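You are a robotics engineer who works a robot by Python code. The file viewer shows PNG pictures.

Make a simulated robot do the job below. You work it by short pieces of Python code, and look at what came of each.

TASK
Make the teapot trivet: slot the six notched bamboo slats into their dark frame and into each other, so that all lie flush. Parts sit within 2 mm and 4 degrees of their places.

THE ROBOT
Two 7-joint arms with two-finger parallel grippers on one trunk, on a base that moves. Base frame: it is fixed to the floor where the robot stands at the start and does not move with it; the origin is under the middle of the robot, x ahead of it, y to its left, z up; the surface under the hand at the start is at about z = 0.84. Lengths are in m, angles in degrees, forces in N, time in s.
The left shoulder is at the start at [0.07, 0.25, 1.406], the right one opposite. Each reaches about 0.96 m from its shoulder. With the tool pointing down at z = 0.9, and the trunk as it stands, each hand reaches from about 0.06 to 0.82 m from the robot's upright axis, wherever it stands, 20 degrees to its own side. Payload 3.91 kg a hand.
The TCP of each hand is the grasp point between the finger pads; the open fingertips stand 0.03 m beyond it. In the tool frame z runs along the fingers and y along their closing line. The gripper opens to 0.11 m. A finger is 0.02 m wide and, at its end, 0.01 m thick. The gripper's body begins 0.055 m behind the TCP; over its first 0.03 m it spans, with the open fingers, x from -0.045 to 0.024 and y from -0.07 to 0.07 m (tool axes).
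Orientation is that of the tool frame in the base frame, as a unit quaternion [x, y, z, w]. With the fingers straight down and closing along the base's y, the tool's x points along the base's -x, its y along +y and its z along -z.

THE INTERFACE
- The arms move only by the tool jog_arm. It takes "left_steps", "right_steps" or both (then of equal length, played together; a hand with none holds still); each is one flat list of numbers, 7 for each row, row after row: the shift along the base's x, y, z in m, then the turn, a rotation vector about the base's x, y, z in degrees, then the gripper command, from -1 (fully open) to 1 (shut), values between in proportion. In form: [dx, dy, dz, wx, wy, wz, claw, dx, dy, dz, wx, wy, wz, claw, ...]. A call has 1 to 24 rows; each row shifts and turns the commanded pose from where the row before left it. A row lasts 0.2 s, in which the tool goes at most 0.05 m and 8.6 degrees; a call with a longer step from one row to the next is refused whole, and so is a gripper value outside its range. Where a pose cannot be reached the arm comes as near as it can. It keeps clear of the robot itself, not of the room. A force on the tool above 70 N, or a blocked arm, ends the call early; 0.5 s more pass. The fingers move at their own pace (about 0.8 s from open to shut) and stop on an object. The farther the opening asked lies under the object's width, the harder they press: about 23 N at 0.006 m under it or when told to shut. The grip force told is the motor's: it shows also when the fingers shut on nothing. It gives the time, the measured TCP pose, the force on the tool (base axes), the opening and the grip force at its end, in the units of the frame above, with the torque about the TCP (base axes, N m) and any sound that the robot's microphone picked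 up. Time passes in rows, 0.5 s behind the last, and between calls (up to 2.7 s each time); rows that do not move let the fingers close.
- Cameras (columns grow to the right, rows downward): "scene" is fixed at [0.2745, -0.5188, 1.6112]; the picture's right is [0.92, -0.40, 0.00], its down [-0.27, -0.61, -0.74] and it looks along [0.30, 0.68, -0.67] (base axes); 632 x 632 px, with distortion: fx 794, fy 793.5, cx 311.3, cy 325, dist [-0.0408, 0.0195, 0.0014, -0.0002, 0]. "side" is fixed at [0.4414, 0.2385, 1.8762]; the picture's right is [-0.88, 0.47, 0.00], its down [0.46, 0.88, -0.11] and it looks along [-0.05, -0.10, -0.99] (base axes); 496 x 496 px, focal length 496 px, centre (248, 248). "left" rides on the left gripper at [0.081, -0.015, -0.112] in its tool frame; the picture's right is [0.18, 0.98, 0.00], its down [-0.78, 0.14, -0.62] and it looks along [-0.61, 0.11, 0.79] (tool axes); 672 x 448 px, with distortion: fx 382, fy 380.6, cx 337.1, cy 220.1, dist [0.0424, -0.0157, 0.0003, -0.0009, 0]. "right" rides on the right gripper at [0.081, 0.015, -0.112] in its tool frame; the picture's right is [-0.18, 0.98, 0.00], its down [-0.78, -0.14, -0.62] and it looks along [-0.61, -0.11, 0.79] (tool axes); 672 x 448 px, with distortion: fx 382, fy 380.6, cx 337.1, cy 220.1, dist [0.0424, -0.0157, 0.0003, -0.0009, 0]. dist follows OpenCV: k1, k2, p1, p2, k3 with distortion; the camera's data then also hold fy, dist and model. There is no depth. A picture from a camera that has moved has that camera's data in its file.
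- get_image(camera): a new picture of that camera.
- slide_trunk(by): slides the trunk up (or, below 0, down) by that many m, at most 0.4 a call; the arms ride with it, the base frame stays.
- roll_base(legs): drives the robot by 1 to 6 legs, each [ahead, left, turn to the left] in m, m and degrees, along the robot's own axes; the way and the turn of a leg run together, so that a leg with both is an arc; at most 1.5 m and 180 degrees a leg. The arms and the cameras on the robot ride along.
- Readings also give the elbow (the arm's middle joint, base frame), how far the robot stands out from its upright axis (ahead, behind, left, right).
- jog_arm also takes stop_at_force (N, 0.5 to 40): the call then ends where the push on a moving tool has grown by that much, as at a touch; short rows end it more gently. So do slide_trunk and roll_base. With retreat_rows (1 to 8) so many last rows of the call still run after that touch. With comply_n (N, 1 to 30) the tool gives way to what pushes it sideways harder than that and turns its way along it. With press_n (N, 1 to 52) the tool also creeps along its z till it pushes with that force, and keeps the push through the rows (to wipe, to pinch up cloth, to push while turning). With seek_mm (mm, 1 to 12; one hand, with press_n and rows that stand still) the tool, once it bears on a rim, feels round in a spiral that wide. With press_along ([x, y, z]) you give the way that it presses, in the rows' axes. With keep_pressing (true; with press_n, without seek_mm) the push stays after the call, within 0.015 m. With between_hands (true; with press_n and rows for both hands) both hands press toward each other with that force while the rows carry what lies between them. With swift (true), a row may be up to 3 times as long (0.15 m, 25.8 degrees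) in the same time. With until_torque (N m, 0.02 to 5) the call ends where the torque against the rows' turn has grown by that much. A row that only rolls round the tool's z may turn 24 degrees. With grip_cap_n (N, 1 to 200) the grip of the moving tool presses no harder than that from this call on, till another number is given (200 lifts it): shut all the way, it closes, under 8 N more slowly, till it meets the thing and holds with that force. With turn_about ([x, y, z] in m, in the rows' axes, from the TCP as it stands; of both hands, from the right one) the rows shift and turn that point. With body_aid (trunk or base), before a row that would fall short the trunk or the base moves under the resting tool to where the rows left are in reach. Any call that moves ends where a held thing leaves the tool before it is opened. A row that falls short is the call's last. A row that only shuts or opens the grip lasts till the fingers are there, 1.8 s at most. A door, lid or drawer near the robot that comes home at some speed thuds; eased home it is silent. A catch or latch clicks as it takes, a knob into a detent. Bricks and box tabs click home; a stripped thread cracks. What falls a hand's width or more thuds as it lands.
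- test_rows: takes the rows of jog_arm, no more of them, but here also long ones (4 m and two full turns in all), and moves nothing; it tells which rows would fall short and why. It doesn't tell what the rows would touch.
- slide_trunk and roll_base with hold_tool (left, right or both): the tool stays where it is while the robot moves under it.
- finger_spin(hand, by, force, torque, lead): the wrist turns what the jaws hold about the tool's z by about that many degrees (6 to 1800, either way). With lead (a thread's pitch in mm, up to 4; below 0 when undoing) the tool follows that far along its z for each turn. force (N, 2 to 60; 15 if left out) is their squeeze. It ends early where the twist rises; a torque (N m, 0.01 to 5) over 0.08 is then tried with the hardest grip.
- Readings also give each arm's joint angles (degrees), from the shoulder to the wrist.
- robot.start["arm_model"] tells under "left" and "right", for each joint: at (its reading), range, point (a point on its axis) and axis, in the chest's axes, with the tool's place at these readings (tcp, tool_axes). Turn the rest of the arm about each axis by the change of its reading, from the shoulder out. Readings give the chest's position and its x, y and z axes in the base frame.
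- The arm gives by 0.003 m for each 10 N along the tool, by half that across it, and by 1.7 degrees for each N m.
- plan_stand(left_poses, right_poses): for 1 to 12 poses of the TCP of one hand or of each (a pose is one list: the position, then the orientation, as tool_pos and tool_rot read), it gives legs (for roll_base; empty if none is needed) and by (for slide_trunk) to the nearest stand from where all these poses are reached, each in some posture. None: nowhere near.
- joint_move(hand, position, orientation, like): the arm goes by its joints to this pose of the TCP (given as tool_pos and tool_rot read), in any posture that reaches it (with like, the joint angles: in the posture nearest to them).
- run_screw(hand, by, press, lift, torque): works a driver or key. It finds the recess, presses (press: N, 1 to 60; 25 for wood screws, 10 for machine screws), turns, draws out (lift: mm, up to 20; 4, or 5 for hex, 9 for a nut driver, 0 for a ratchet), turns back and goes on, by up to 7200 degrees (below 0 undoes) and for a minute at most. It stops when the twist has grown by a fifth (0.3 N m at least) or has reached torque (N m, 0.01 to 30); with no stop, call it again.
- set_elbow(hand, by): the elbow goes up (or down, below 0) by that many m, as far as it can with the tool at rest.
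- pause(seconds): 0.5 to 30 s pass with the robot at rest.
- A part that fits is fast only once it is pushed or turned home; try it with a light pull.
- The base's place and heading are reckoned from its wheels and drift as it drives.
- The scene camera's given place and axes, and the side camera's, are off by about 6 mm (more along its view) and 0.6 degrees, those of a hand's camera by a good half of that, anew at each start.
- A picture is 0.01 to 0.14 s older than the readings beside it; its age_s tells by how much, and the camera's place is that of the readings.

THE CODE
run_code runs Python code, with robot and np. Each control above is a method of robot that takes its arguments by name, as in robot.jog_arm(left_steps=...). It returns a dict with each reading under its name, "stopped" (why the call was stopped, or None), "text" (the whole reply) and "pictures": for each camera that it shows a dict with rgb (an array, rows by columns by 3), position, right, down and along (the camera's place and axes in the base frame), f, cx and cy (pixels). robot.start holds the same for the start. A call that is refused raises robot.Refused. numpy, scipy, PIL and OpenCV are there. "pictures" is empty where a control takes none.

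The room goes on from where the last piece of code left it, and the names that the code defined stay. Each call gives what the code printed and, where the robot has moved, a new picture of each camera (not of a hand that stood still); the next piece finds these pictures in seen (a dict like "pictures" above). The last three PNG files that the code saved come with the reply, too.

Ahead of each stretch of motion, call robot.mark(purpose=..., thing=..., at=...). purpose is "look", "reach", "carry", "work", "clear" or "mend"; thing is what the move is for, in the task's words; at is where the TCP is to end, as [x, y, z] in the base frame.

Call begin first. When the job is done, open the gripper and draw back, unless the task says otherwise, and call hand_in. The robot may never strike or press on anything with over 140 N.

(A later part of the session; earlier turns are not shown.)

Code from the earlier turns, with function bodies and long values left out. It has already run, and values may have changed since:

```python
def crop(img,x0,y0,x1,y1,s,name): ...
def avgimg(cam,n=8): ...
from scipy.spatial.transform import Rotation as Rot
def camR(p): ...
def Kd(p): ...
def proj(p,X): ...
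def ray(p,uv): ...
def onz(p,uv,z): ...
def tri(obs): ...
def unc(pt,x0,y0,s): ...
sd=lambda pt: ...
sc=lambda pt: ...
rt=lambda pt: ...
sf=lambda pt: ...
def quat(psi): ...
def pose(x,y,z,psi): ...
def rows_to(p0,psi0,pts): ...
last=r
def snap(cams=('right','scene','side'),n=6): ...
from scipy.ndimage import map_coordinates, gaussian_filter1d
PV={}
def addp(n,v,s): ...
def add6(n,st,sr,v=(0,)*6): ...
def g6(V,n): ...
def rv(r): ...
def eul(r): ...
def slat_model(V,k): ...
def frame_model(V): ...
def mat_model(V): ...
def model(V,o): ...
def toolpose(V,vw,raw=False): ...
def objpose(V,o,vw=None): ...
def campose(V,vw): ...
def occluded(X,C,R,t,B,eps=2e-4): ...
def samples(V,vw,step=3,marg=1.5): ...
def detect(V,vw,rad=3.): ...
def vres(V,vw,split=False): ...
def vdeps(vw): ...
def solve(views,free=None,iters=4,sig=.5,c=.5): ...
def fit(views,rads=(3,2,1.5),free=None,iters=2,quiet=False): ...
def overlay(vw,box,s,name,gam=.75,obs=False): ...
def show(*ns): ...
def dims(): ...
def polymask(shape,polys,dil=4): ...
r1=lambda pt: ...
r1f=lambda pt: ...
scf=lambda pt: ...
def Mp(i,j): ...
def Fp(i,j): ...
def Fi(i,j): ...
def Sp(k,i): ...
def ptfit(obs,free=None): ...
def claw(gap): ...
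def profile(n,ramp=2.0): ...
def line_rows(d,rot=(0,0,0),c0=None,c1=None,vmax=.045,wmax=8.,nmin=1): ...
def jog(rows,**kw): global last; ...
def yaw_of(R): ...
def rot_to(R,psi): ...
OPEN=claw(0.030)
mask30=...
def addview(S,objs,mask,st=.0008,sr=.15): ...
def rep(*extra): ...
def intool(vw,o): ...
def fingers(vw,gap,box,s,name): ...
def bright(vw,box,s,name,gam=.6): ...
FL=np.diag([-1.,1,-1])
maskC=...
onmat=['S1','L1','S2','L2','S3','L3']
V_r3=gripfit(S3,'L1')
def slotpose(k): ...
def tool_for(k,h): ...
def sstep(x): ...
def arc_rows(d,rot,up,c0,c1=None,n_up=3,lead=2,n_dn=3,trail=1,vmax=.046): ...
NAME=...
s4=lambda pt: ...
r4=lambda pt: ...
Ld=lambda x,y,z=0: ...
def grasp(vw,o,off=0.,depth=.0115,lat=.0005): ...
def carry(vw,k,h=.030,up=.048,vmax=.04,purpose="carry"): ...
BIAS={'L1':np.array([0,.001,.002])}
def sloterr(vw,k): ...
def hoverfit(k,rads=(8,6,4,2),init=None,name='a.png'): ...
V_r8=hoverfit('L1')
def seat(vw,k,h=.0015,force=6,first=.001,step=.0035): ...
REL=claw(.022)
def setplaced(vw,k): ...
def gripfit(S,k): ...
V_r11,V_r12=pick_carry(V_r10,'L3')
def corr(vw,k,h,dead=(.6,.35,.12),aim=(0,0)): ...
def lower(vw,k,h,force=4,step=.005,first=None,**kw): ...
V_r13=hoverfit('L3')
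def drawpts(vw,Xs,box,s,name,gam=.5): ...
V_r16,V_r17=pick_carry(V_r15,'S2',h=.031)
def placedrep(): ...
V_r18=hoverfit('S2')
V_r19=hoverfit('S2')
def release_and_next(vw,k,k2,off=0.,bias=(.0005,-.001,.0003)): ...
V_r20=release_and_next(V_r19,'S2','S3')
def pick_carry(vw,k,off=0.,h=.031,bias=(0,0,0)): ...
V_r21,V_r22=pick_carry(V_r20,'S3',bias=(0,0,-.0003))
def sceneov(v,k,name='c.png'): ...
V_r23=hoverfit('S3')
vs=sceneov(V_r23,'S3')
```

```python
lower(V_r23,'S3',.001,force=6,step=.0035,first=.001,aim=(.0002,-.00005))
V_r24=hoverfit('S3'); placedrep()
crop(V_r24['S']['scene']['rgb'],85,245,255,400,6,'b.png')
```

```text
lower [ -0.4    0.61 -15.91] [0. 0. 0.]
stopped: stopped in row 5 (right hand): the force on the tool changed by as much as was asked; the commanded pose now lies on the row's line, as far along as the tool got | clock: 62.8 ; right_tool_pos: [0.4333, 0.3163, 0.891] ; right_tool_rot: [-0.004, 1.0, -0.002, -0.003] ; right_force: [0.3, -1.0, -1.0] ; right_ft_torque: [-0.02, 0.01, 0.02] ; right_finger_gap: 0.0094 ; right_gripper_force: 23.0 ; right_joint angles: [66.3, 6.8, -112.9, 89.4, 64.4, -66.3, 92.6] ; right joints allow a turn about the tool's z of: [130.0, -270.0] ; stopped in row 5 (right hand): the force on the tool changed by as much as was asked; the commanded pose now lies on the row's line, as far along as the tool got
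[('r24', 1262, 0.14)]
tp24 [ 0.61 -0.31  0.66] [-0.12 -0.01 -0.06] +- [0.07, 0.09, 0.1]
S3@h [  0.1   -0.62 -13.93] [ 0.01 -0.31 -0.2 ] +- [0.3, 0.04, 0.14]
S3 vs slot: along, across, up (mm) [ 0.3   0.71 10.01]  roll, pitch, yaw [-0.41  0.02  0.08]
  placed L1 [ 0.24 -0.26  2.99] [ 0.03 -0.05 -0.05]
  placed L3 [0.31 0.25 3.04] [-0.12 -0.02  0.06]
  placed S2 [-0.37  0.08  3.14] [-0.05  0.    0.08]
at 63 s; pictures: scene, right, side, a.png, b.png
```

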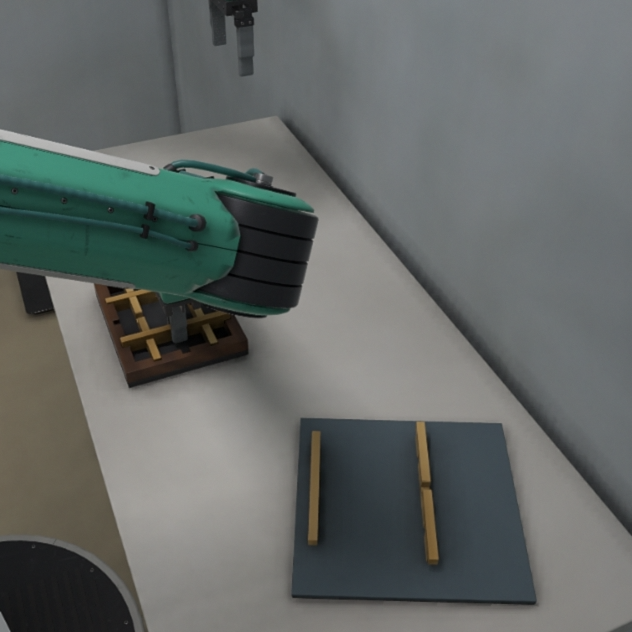

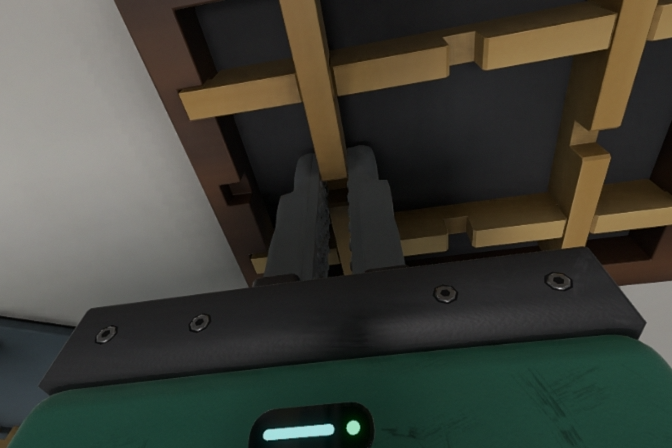

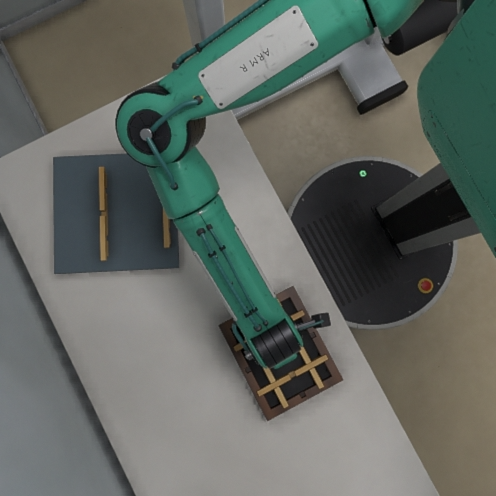

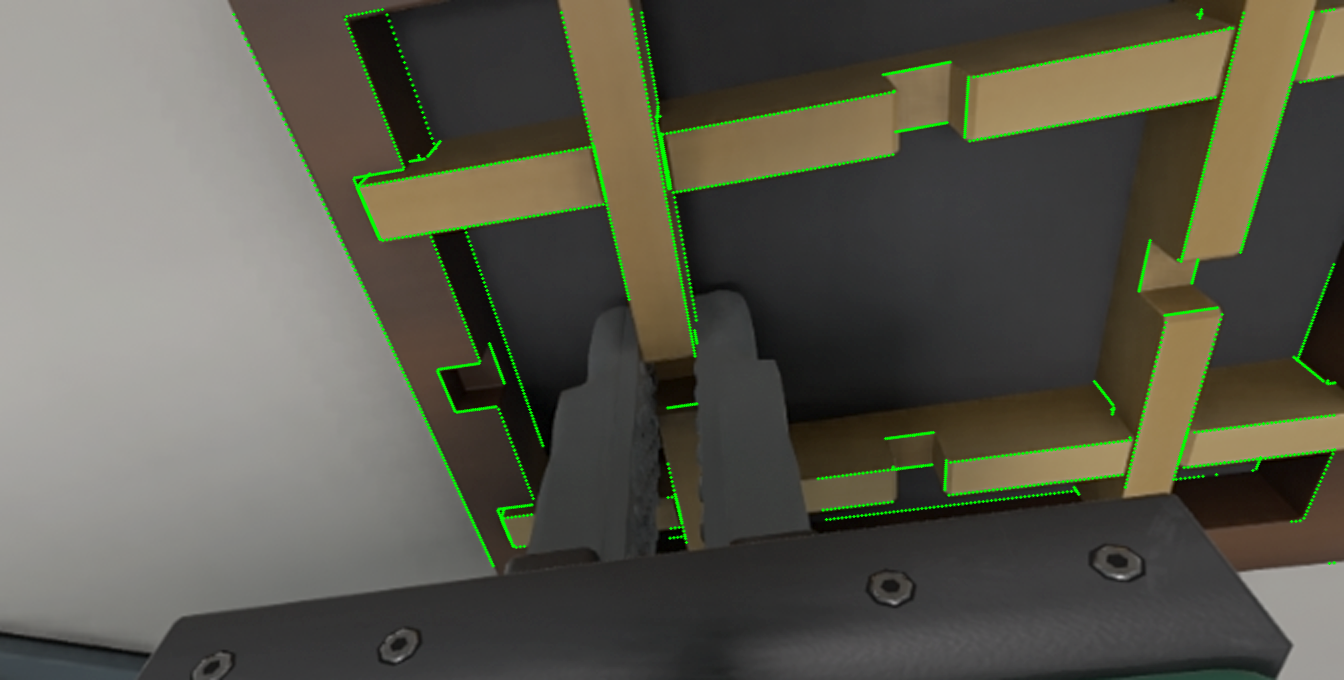

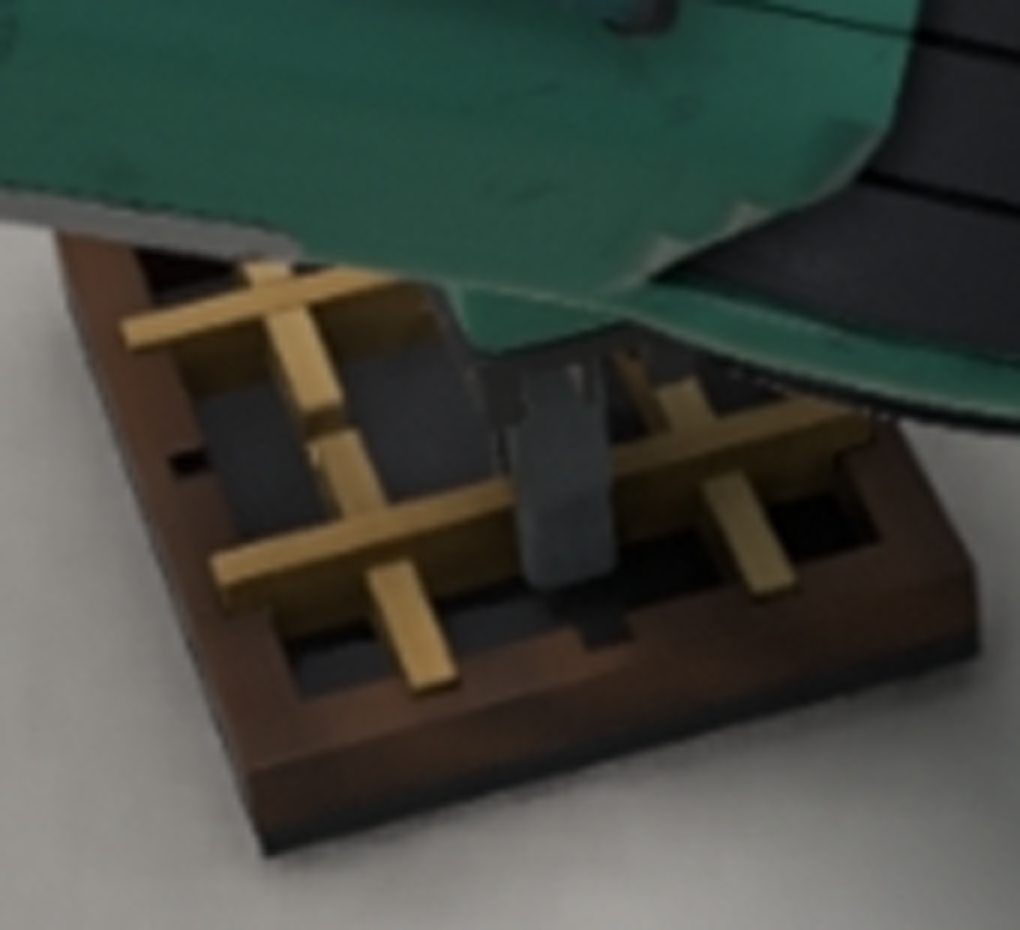

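```python
rows=[[0,-.00055,0,0,0,0,1],[0,0,-.001,0,0,0,1]]+[[0,0,-.0027,0,0,0,1]]*3
jog(rows,stop_at_force=6)
V_r25=hoverfit('S3'); placedrep()
crop(V_r25['S']['scene']['rgb'],85,245,255,400,6,'b.png')
```

```text
stopped: None | clock: 64.1 ; right_tool_pos: [0.4336, 0.3141, 0.8835] ; right_tool_rot: [-0.003, 1.0, -0.001, -0.004] ; right_force: [0.7, -1.3, 5.0] ; right_ft_torque: [-0.01, 0.14, 0.02] ; right_finger_gap: 0.0094 ; right_gripper_force: 23.1 ; right_joint angles: [65.5, 6.8, -113.0, 88.4, 64.2, -65.8, 92.1] ; right joints allow a turn about the tool's z of: [130.0, -270.0]
[('r25', 1112, 0.15)]
tp25 [0.28 0.51 1.02] [-0.11  0.04 -0.13] +- [0.07, 0.09, 0.1]
S3@h [  0.1   -0.6  -13.92] [ 0.01 -0.31 -0.17] +- [0.3, 0.05, 0.15]
S3 vs slot: along, across, up (mm) [ 0.57 -0.34  3.07]  roll, pitch, yaw [-0.27  0.18 -0.09]
  placed L1 [-0.15 -0.31  3.08] [ 0.11 -0.09  0.04]
  placed L3 [-0.18  0.19  3.  ] [-0.02 -0.01  0.08]
  placed S2 [-0.37 -0.06  3.29] [-0.02  0.01  0.03]
at 64 s; pictures: scene, right, side, a.png, b.png
```

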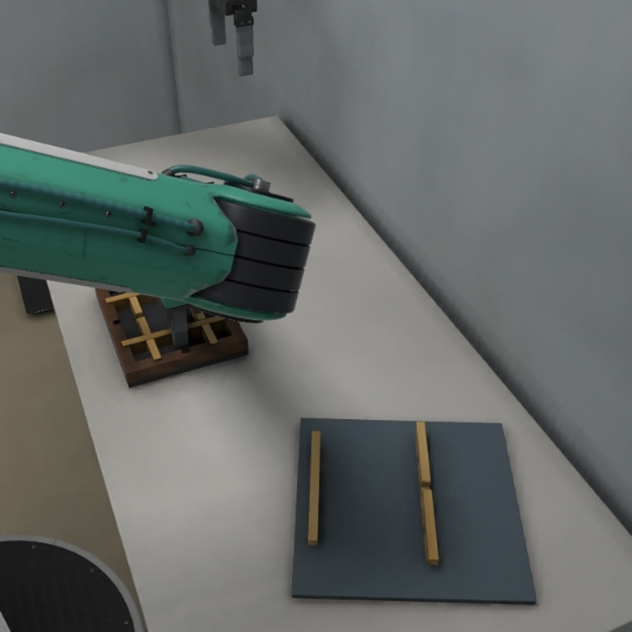

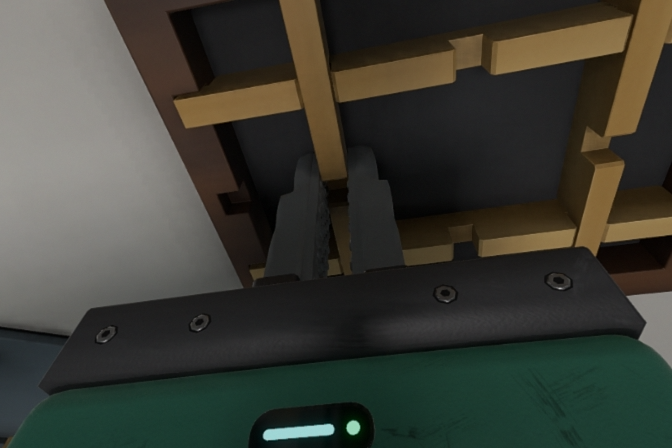

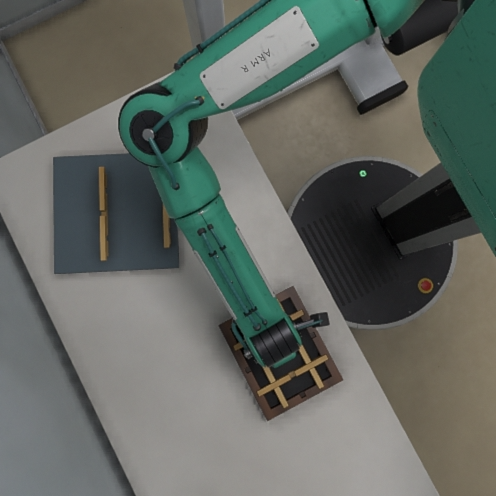

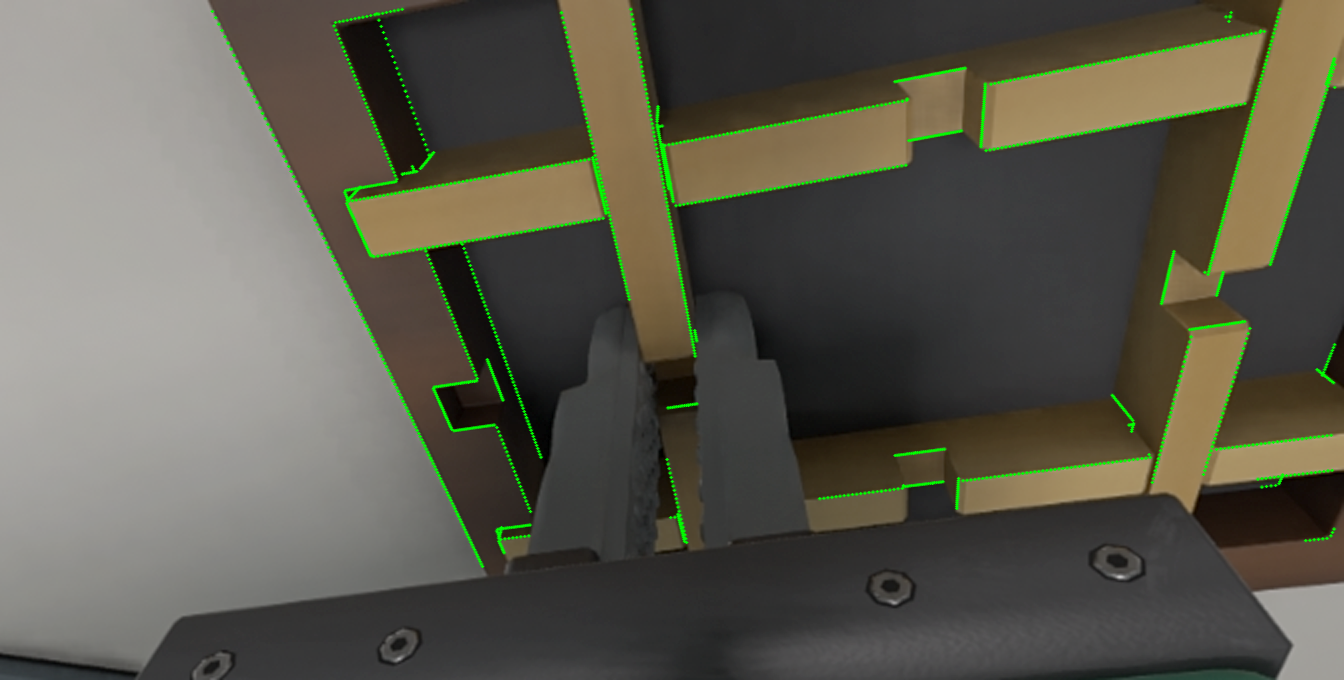

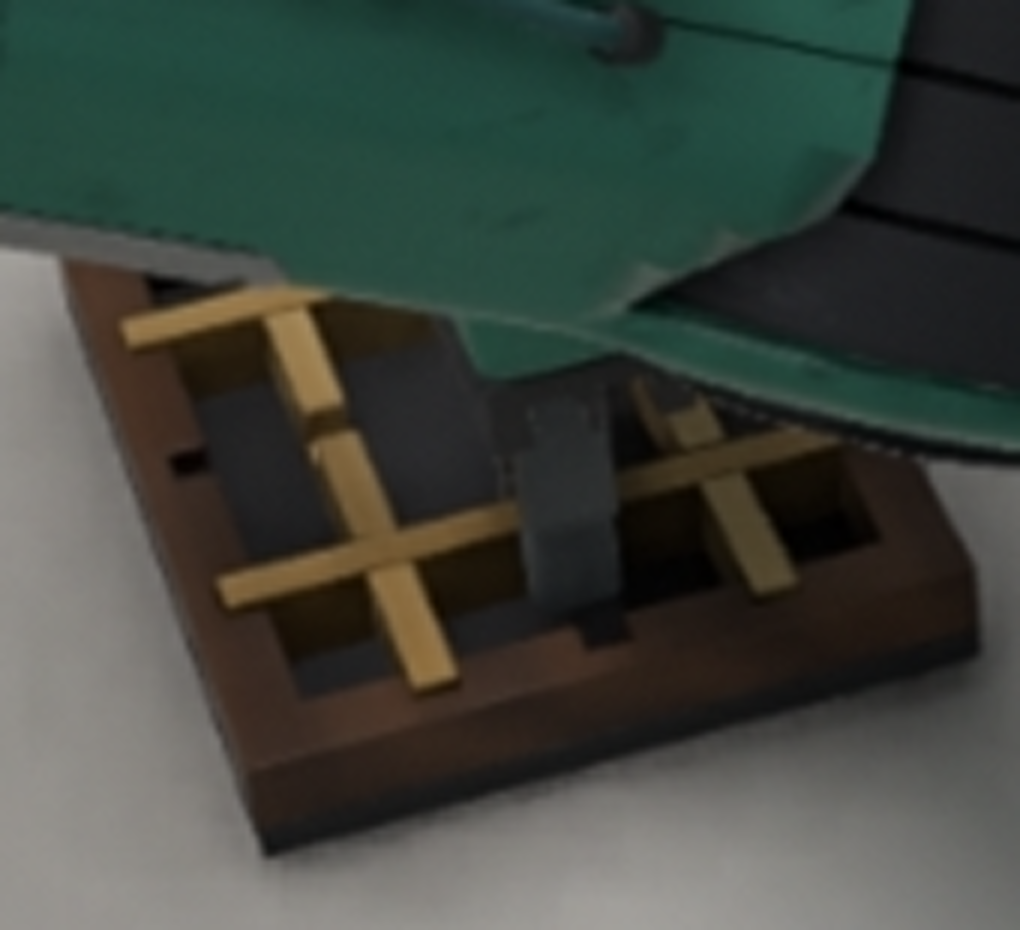

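```python
V_r26=release_and_next(V_r25,'S3','L2',bias=(.0003,-.0003,.0015))
```

```text
every row is in reach 14
stopped: None | clock: 65.1 ; right_tool_pos: [0.4343, 0.3149, 0.8846] ; right_tool_rot: [-0.003, 1.0, -0.002, -0.004] ; right_force: [-0.6, -0.3, 0.4] ; right_mean force: [0.09, -0.13, -0.23] ; right_ft_torque: [-0.04, -0.03, -0.03] ; right_finger_gap: 0.0223 ; right_gripper_force: 0.0 ; right_joint angles: [65.6, 6.7, -112.9, 88.4, 64.2, -66.0, 92.1] ; right joints allow a turn about the tool's z of: [130.0, -270.0]
stopped: None | clock: 69.0 ; right_tool_pos: [0.6251, -0.0543, 0.9179] ; right_tool_rot: [-0.536, 0.844, 0.003, 0.0] ; right_force: [0.6, 0.1, 0.3] ; right_ft_torque: [-0.01, 0.01, -0.02] ; right_finger_gap: 0.0284 ; right_gripper_force: 0.0 ; right_joint angles: [76.8, 39.5, -115.9, 76.0, 87.7, -54.2, -25.3] ; right joints allow a turn about the tool's z of: [200.0, -140.0]
[('r26', 665, 0.15)]
tp26 [-0.47 -0.67  0.62] [-0.06 -0.06 -0.12] +- [0.07, 0.15, 0.04]
(array([-0.0005, -0.0016, -0.0506]), array([-0.0046,  0.0035,  0.0062]))
at 69 s; pictures: scene, right, side, a.png, b.png
```

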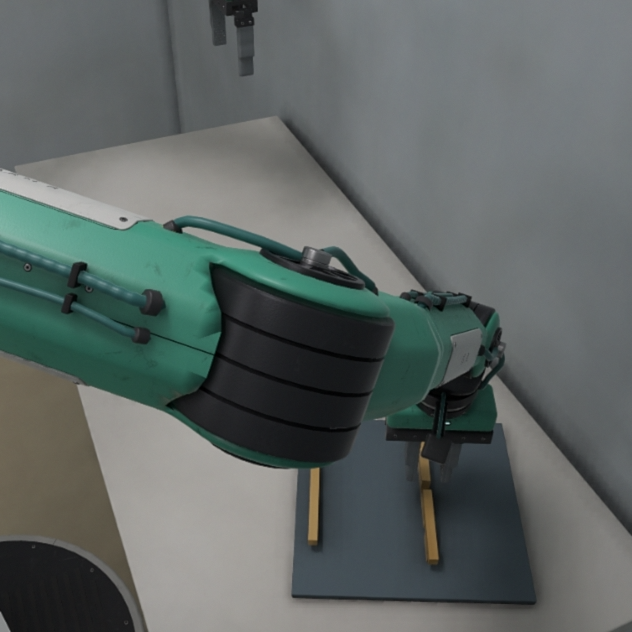

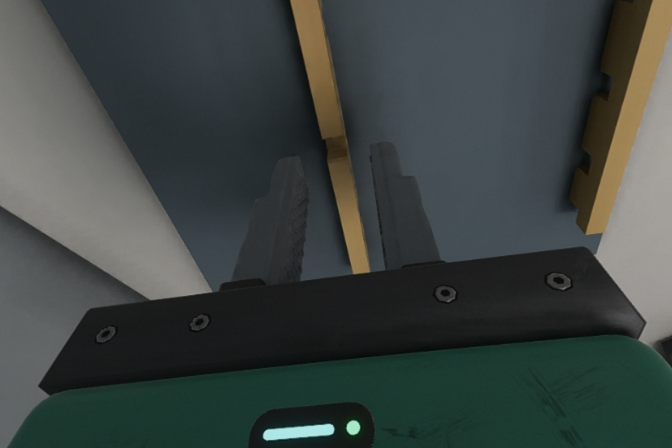

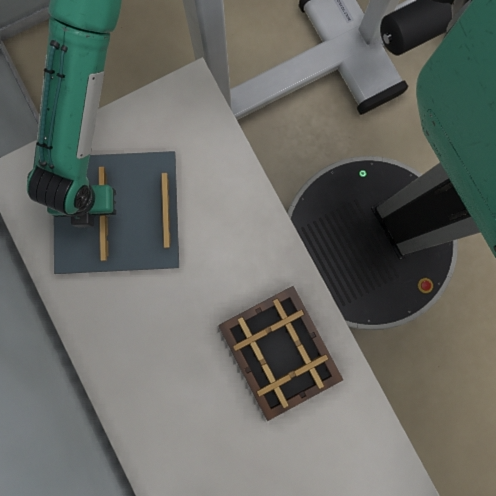

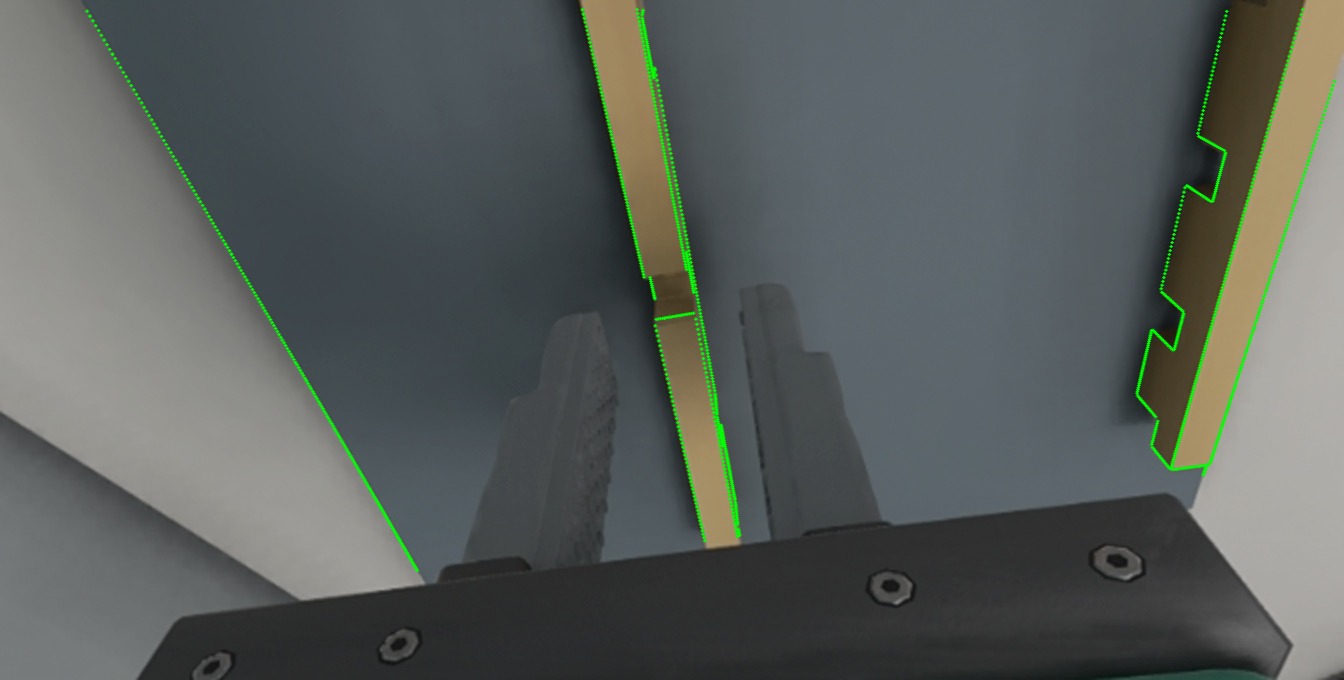

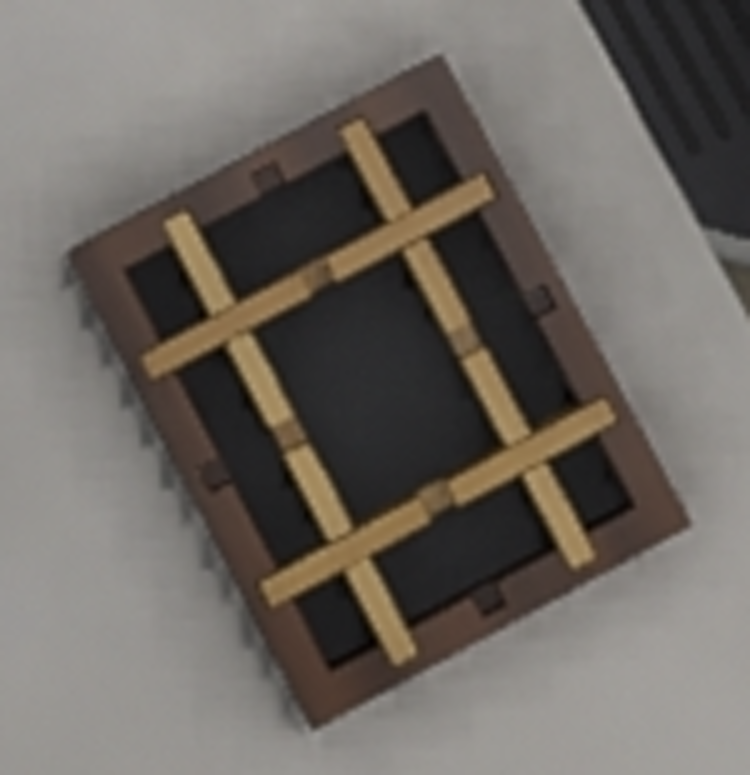

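```python
V_r27,V_r28=pick_carry(V_r26,'L2',bias=(-.0007,.0022,-.0003))
placedrep()
if V_r28: sceneov(V_r28,'L2')
```

```text
grasp delta [  0.7  -0.7 -36.8] [-0.29 -0.16  0.36]
stopped: None | clock: 70.7 ; right_tool_pos: [0.6255, -0.0549, 0.8822] ; right_tool_rot: [-0.54, 0.842, 0.0, 0.001] ; right_force: [0.3, 0.1, 0.3] ; right_mean force: [0.2, -0.13, 0.21] ; right_ft_torque: [0.0, -0.04, 0.0] ; right_finger_gap: 0.0092 ; right_gripper_force: 23.3 ; right_joint angles: [73.3, 37.0, -116.4, 71.0, 87.8, -51.0, -27.3] ; right joints allow a turn about the tool's z of: [200.0, -140.0]
[('r27', 370, 0.1)]
tp27 [-2.33 -2.8   0.88] [-0.06 -0.06  0.  ] +- [0.33, 0.48, 0.07]
L2@m [625.86 -54.62   0.  ] [ 0.    0.   65.23] +- [0.25, 0.28, 0.0]
L2@g@m [626.54 -54.5    0.  ] [ 0.    0.   65.21] +- [0.3, 0.44, 0.0]
L2@h [  2.74  -0.56 -13.93] [ 0.    0.1  -0.19] +- [0.0, 0.0, 0.0]
every row is in reach 18 [0.4331 0.3606 0.9127] [ 0.0195  0.0892 24.8947]
stopped: None | clock: 75.3 ; right_tool_pos: [0.4335, 0.365, 0.9132] ; right_tool_rot: [0.71, -0.705, 0.001, 0.001] ; right_force: [1.1, -0.2, -1.6] ; right_ft_torque: [0.0, -0.02, 0.0] ; right_finger_gap: 0.0092 ; right_gripper_force: 22.9 ; right_joint angles: [72.2, -1.4, -117.5, 86.0, 72.0, -63.1, 5.7] ; right joints allow a turn about the tool's z of: [210.0, -180.0]
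[('r28', 1427, 0.14)]
tp28 [ 0.48 -2.82  0.88] [-0.05 -0.01 -0.06] +- [0.09, 0.06, 0.04]
L2@h [  2.78  -0.59 -13.94] [ 0.01  0.09 -0.16] +- [0.19, 0.05, 0.14]
L2 vs slot: along, across, up (mm) [ 2.2  -0.71 32.14]  roll, pitch, yaw [0.13 0.24 0.21]
  placed L1 [-0.15 -0.35  3.35] [0.1  0.01 0.23]
  placed L3 [-0.04 -0.01  2.99] [-0.06  0.01  0.18]
  placed S2 [-0.3   0.11  3.09] [0.02 0.02 0.06]
  placed S3 [ 0.86 -0.12  2.77] [-0.01  0.05  0.08]
at 75 s; pictures: scene, right, side, b.png, a.png, c.png
```

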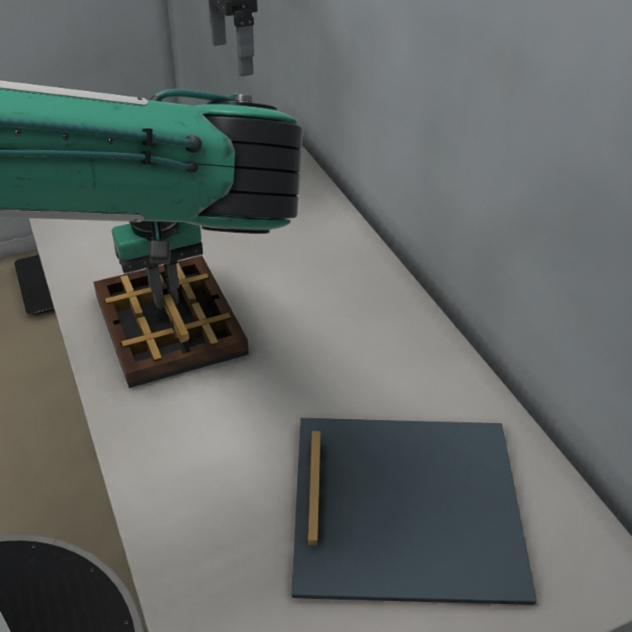

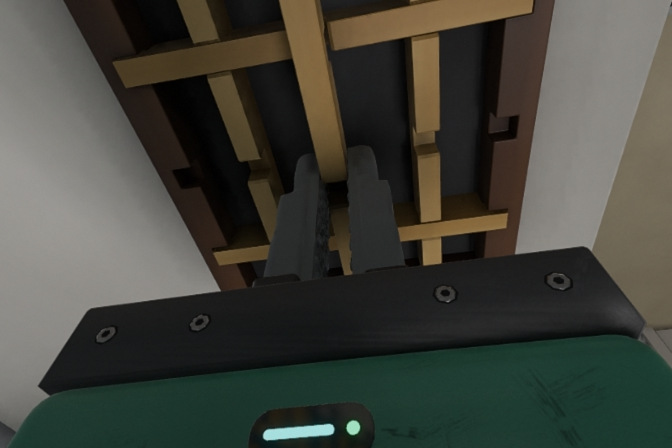

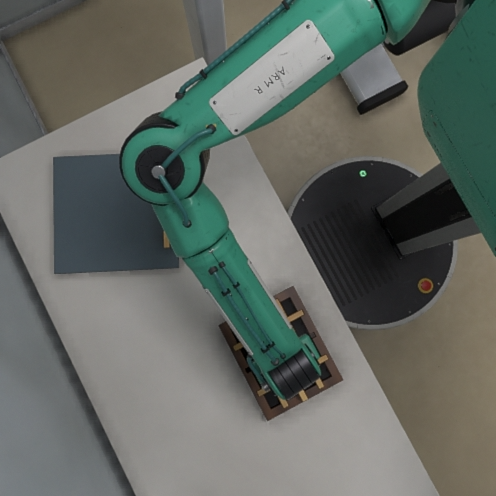

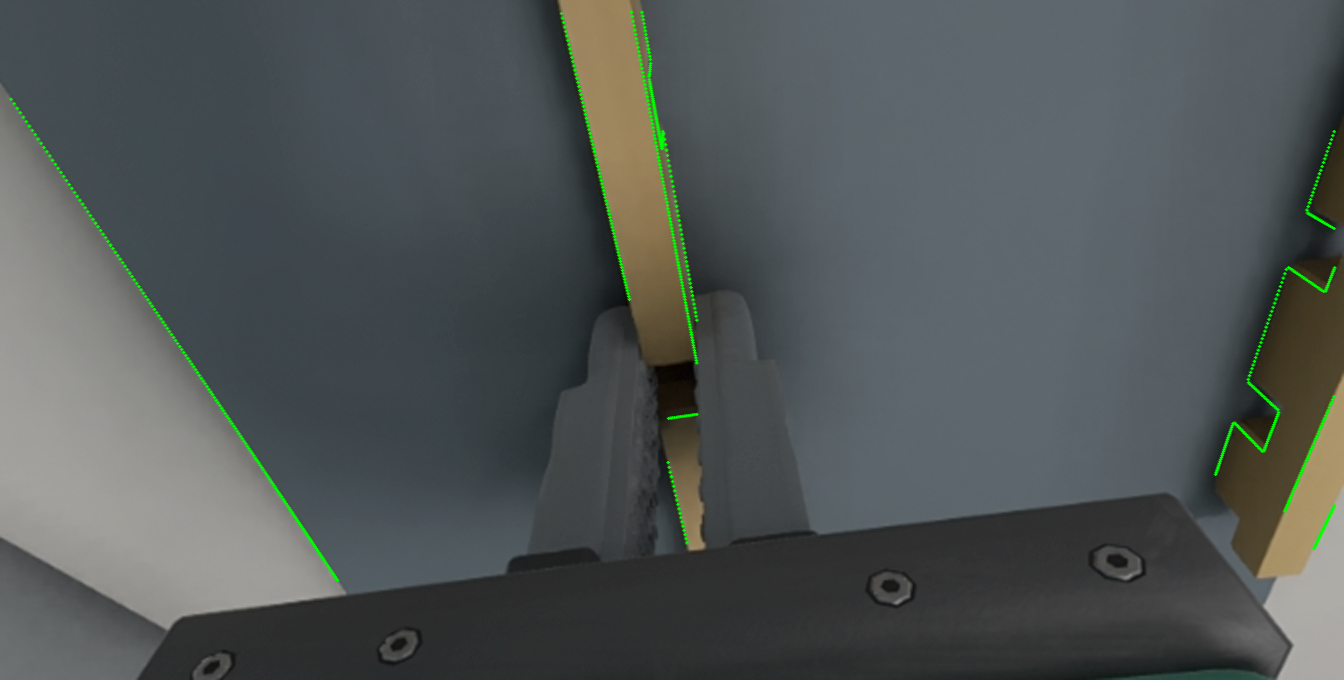

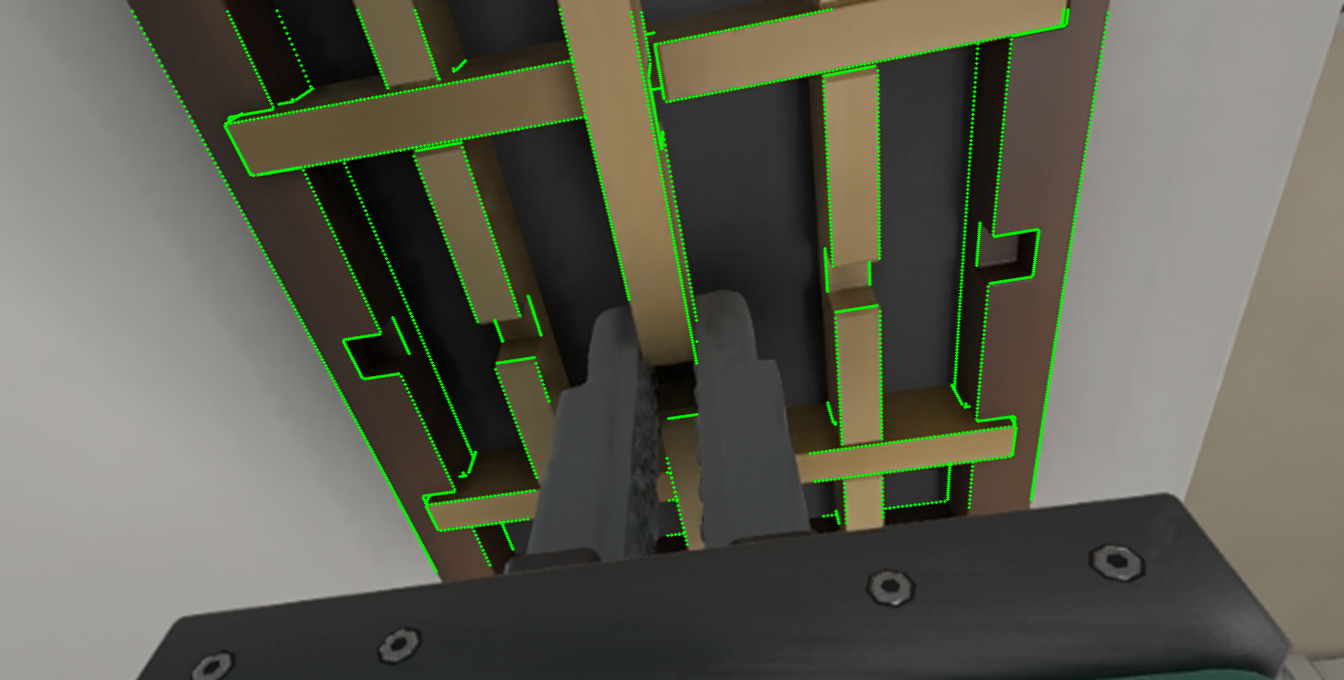

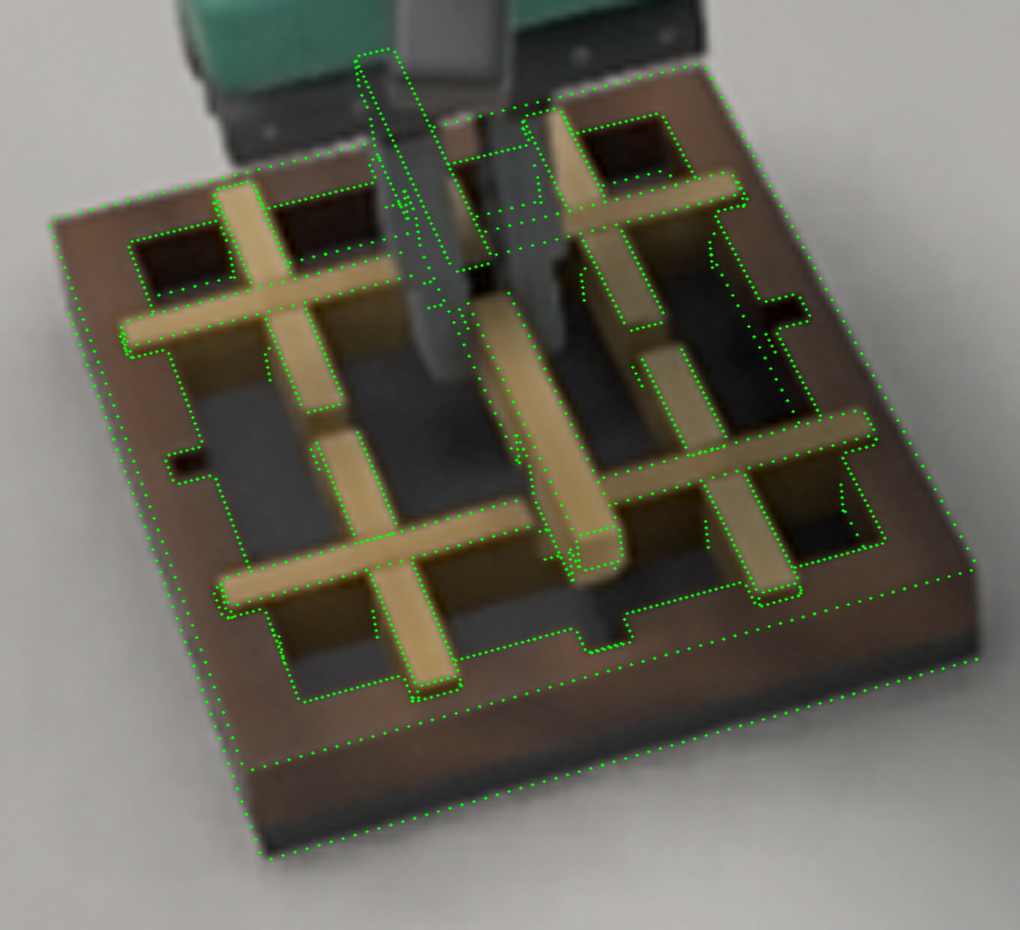

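```python
def notchprofile(vw,o):
    R,p=objpose(PV,o,vw); cam=campose(PV,vw); xs=np.arange(-.014,.014,.0001); pr=0
    for y in (0,.001,.002,.003):
        uv=proj(cam,np.c_[xs,xs*0+y,xs*0-PV['ch']]@R.T+p)
        pr=pr+map_coordinates(vw['pic']['rgbf'][...,0],[uv[:,1],uv[:,0]],order=3)/4
    g=gaussian_filter1d(pr,2,order=1); 
    from scipy.signal import find_peaks
    a=xs[np.argmin(g)]; pk,_=find_peaks(g,height=.25*g.max())
    return round(a*1000,2),[(round(xs[i]*1000,1).__float__(),round(float(g[i]),1)) for i in pk]
for v,o in [(V_r3,'L1@g@m'),(V_r8,'L1@h'),(V_r11,'L3@g@m'),(V_r13,'L3@h'),(V_r16,'S2@g@m'),(V_r18,'S2@h'),(V_r21,'S3@g@m'),(V_r23,'S3@h'),(V_r27,'L2@g@m'),(V_r28,'L2@h')]: print(o,notchprofile(v,o))
# refit the grip picture from a better start, without the ambiguous notch edge
m=maskC.copy(); m[170:225,315:360]=1; V_r27['mask']=m
t,r_=g6(PV,'L2@m'); add6('L2@g@m',(.0004,.0002,0),(0,0,.4),np.r_[t,r_])
for i,x in enumerate((-.0015,-.0011,.0008)): PV[f'tp27.t{i}']=x
fit([V_r27],(3,2,1.5),free=lambda n:n.startswith(('tp27.','L2@g')))
show('tp27','L2@m','L2@g@m'); print(intool(V_r27,'L2@g@m'),notchprofile(V_r27,'L2@g@m'))
overlay(V_r27,(560,40,672,300),4,'a.png')
```

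```text
L1@g@m (np.float64(-5.0), [(-0.6, 0.7), (3.7, 0.5), (5.8, 0.5), (8.0, 1.2), (9.8, 0.5)])
L1@h (np.float64(-4.9), [(-0.5, 0.5), (5.8, 0.6), (7.9, 1.2), (9.8, 0.5), (12.9, 0.3)])
L3@g@m (np.float64(-4.8), [(5.9, 0.9), (7.9, 1.0), (10.5, 0.3), (11.6, 0.4)])
L3@h (np.float64(-4.9), [(-0.7, 0.4), (5.9, 1.0), (7.7, 1.6)])
S2@g@m (np.float64(-5.7), [(-1.2, 0.8), (7.3, 0.8), (9.1, 0.5), (10.2, 0.5), (12.0, 0.2), (13.4, 0.5)])
S2@h (np.float64(-5.9), [(1.6, 0.4), (2.4, 0.3), (5.0, 1.1), (7.6, 0.3), (9.0, 0.3), (13.6, 0.3)])
S3@g@m (np.float64(-5.4), [(-0.8, 0.5), (5.3, 0.8), (7.6, 1.5), (13.1, 0.4)])
S3@h (np.float64(-5.4), [(5.4, 0.6), (7.6, 1.6)])
L2@g@m (np.float64(-7.1), [(-2.7, 0.6), (3.8, 0.8), (5.8, 2.0)])
L2@h (np.float64(-7.1), [(3.7, 0.8), (5.7, 2.1)])
[('r27', 386, 0.1)]
tp27 [-1.59 -0.9   0.88] [-0.08 -0.1   0.  ] +- [0.34, 0.66, 0.07]
L2@m [625.86 -54.62   0.  ] [ 0.    0.   65.23] +- [0.25, 0.28, 0.0]
L2@g@m [626.34 -54.66   0.  ] [ 0.    0.   65.22] +- [0.25, 0.2, 0.0]
(array([ 0.0005, -0.0005, -0.0139]), array([ 0.0025,  0.0017, -0.0032])) (np.float64(-4.8), [(-0.5, 0.6), (6.1, 0.8), (8.0, 2.0)])
at 75 s; pictures: a.png
```

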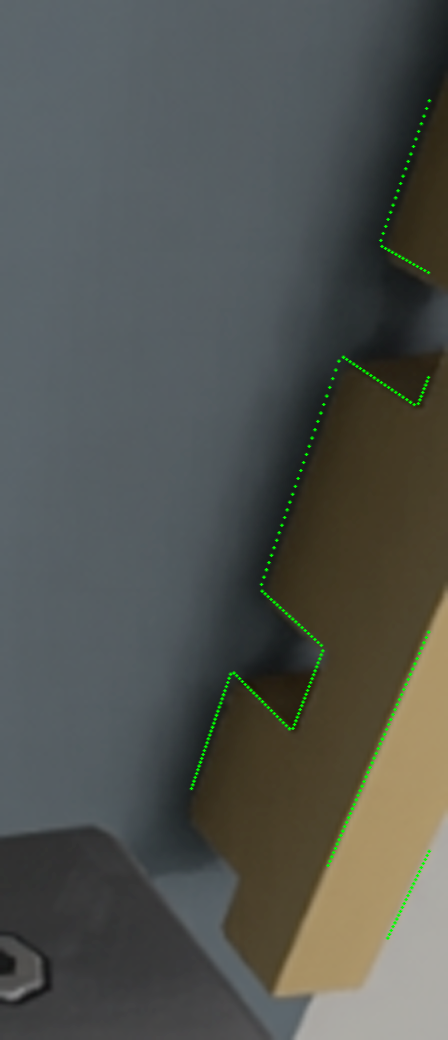

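```python
addp('L2@h.t0',.00055,0)
sloterr(V_r28,'L2')
def lower2(vw,k,h,force=4,step=.005,first=.003,gain=1.,ygain=.4,aim=(0,0)):
    d,rot=corr(vw,k,h,aim=aim); d[:2]*=gain; rot=rot*[1,1,ygain]
    n=int(np.ceil((abs(d[2])-first)/step-1e-6)); rows=[[d[0],d[1],-first,*rot,1]]+([[0,0,(d[2]+first)/n,0,0,0,1]]*n if n>0 else [])
    print('lower',np.round(d*1000,2),np.round(rot,2))
    return jog(rows,stop_at_force=force)
lower2(V_r28,'L2',.0165,gain=.7)
V_r29=hoverfit('L2'); placedrep(); print(notchprofile(V_r29,'L2@h')); vs=sceneov(V_r29,'L2')
```

```text
L2 vs slot: along, across, up (mm) [-0.03 -0.73 32.15]  roll, pitch, yaw [0.13 0.24 0.21]
lower [ -0.49   0.05 -15.65] [ 0.    0.   -0.08]
stopped: None | clock: 76.5 ; right_tool_pos: [0.4329, 0.3648, 0.8967] ; right_tool_rot: [0.71, -0.705, 0.001, 0.001] ; right_force: [-0.7, -0.1, 0.0] ; right_ft_torque: [0.03, 0.02, 0.0] ; right_finger_gap: 0.0092 ; right_gripper_force: 23.2 ; right_joint angles: [70.6, -1.9, -118.1, 83.9, 71.1, -62.2, 5.0] ; right joints allow a turn about the tool's z of: [210.0, -180.0]
[('r29', 1482, 0.14)]
tp29 [ 0.28 -1.63  0.13] [0.02 0.08 0.03] +- [0.08, 0.05, 0.03]
L2@h [  0.55  -0.57 -13.94] [ 0.01  0.09 -0.14] +- [0.19, 0.05, 0.14]
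L2 vs slot: along, across, up (mm) [ 0.15 -0.39 15.75]  roll, pitch, yaw [0.25 0.27 0.26]
  placed L1 [-0.19 -0.43  3.5 ] [0.06 0.01 0.23]
  placed L3 [-0.04 -0.08  2.98] [-0.04  0.02  0.21]
  placed S2 [-0.28  0.09  3.15] [ 0.03  0.03 -0.04]
  placed S3 [ 0.63 -0.18  3.05] [-0.08 -0.03  0.03]
(np.float64(-4.9), [(5.9, 0.7), (8.0, 1.8)])
at 77 s; pictures: scene, right, side, a.png, c.png
```

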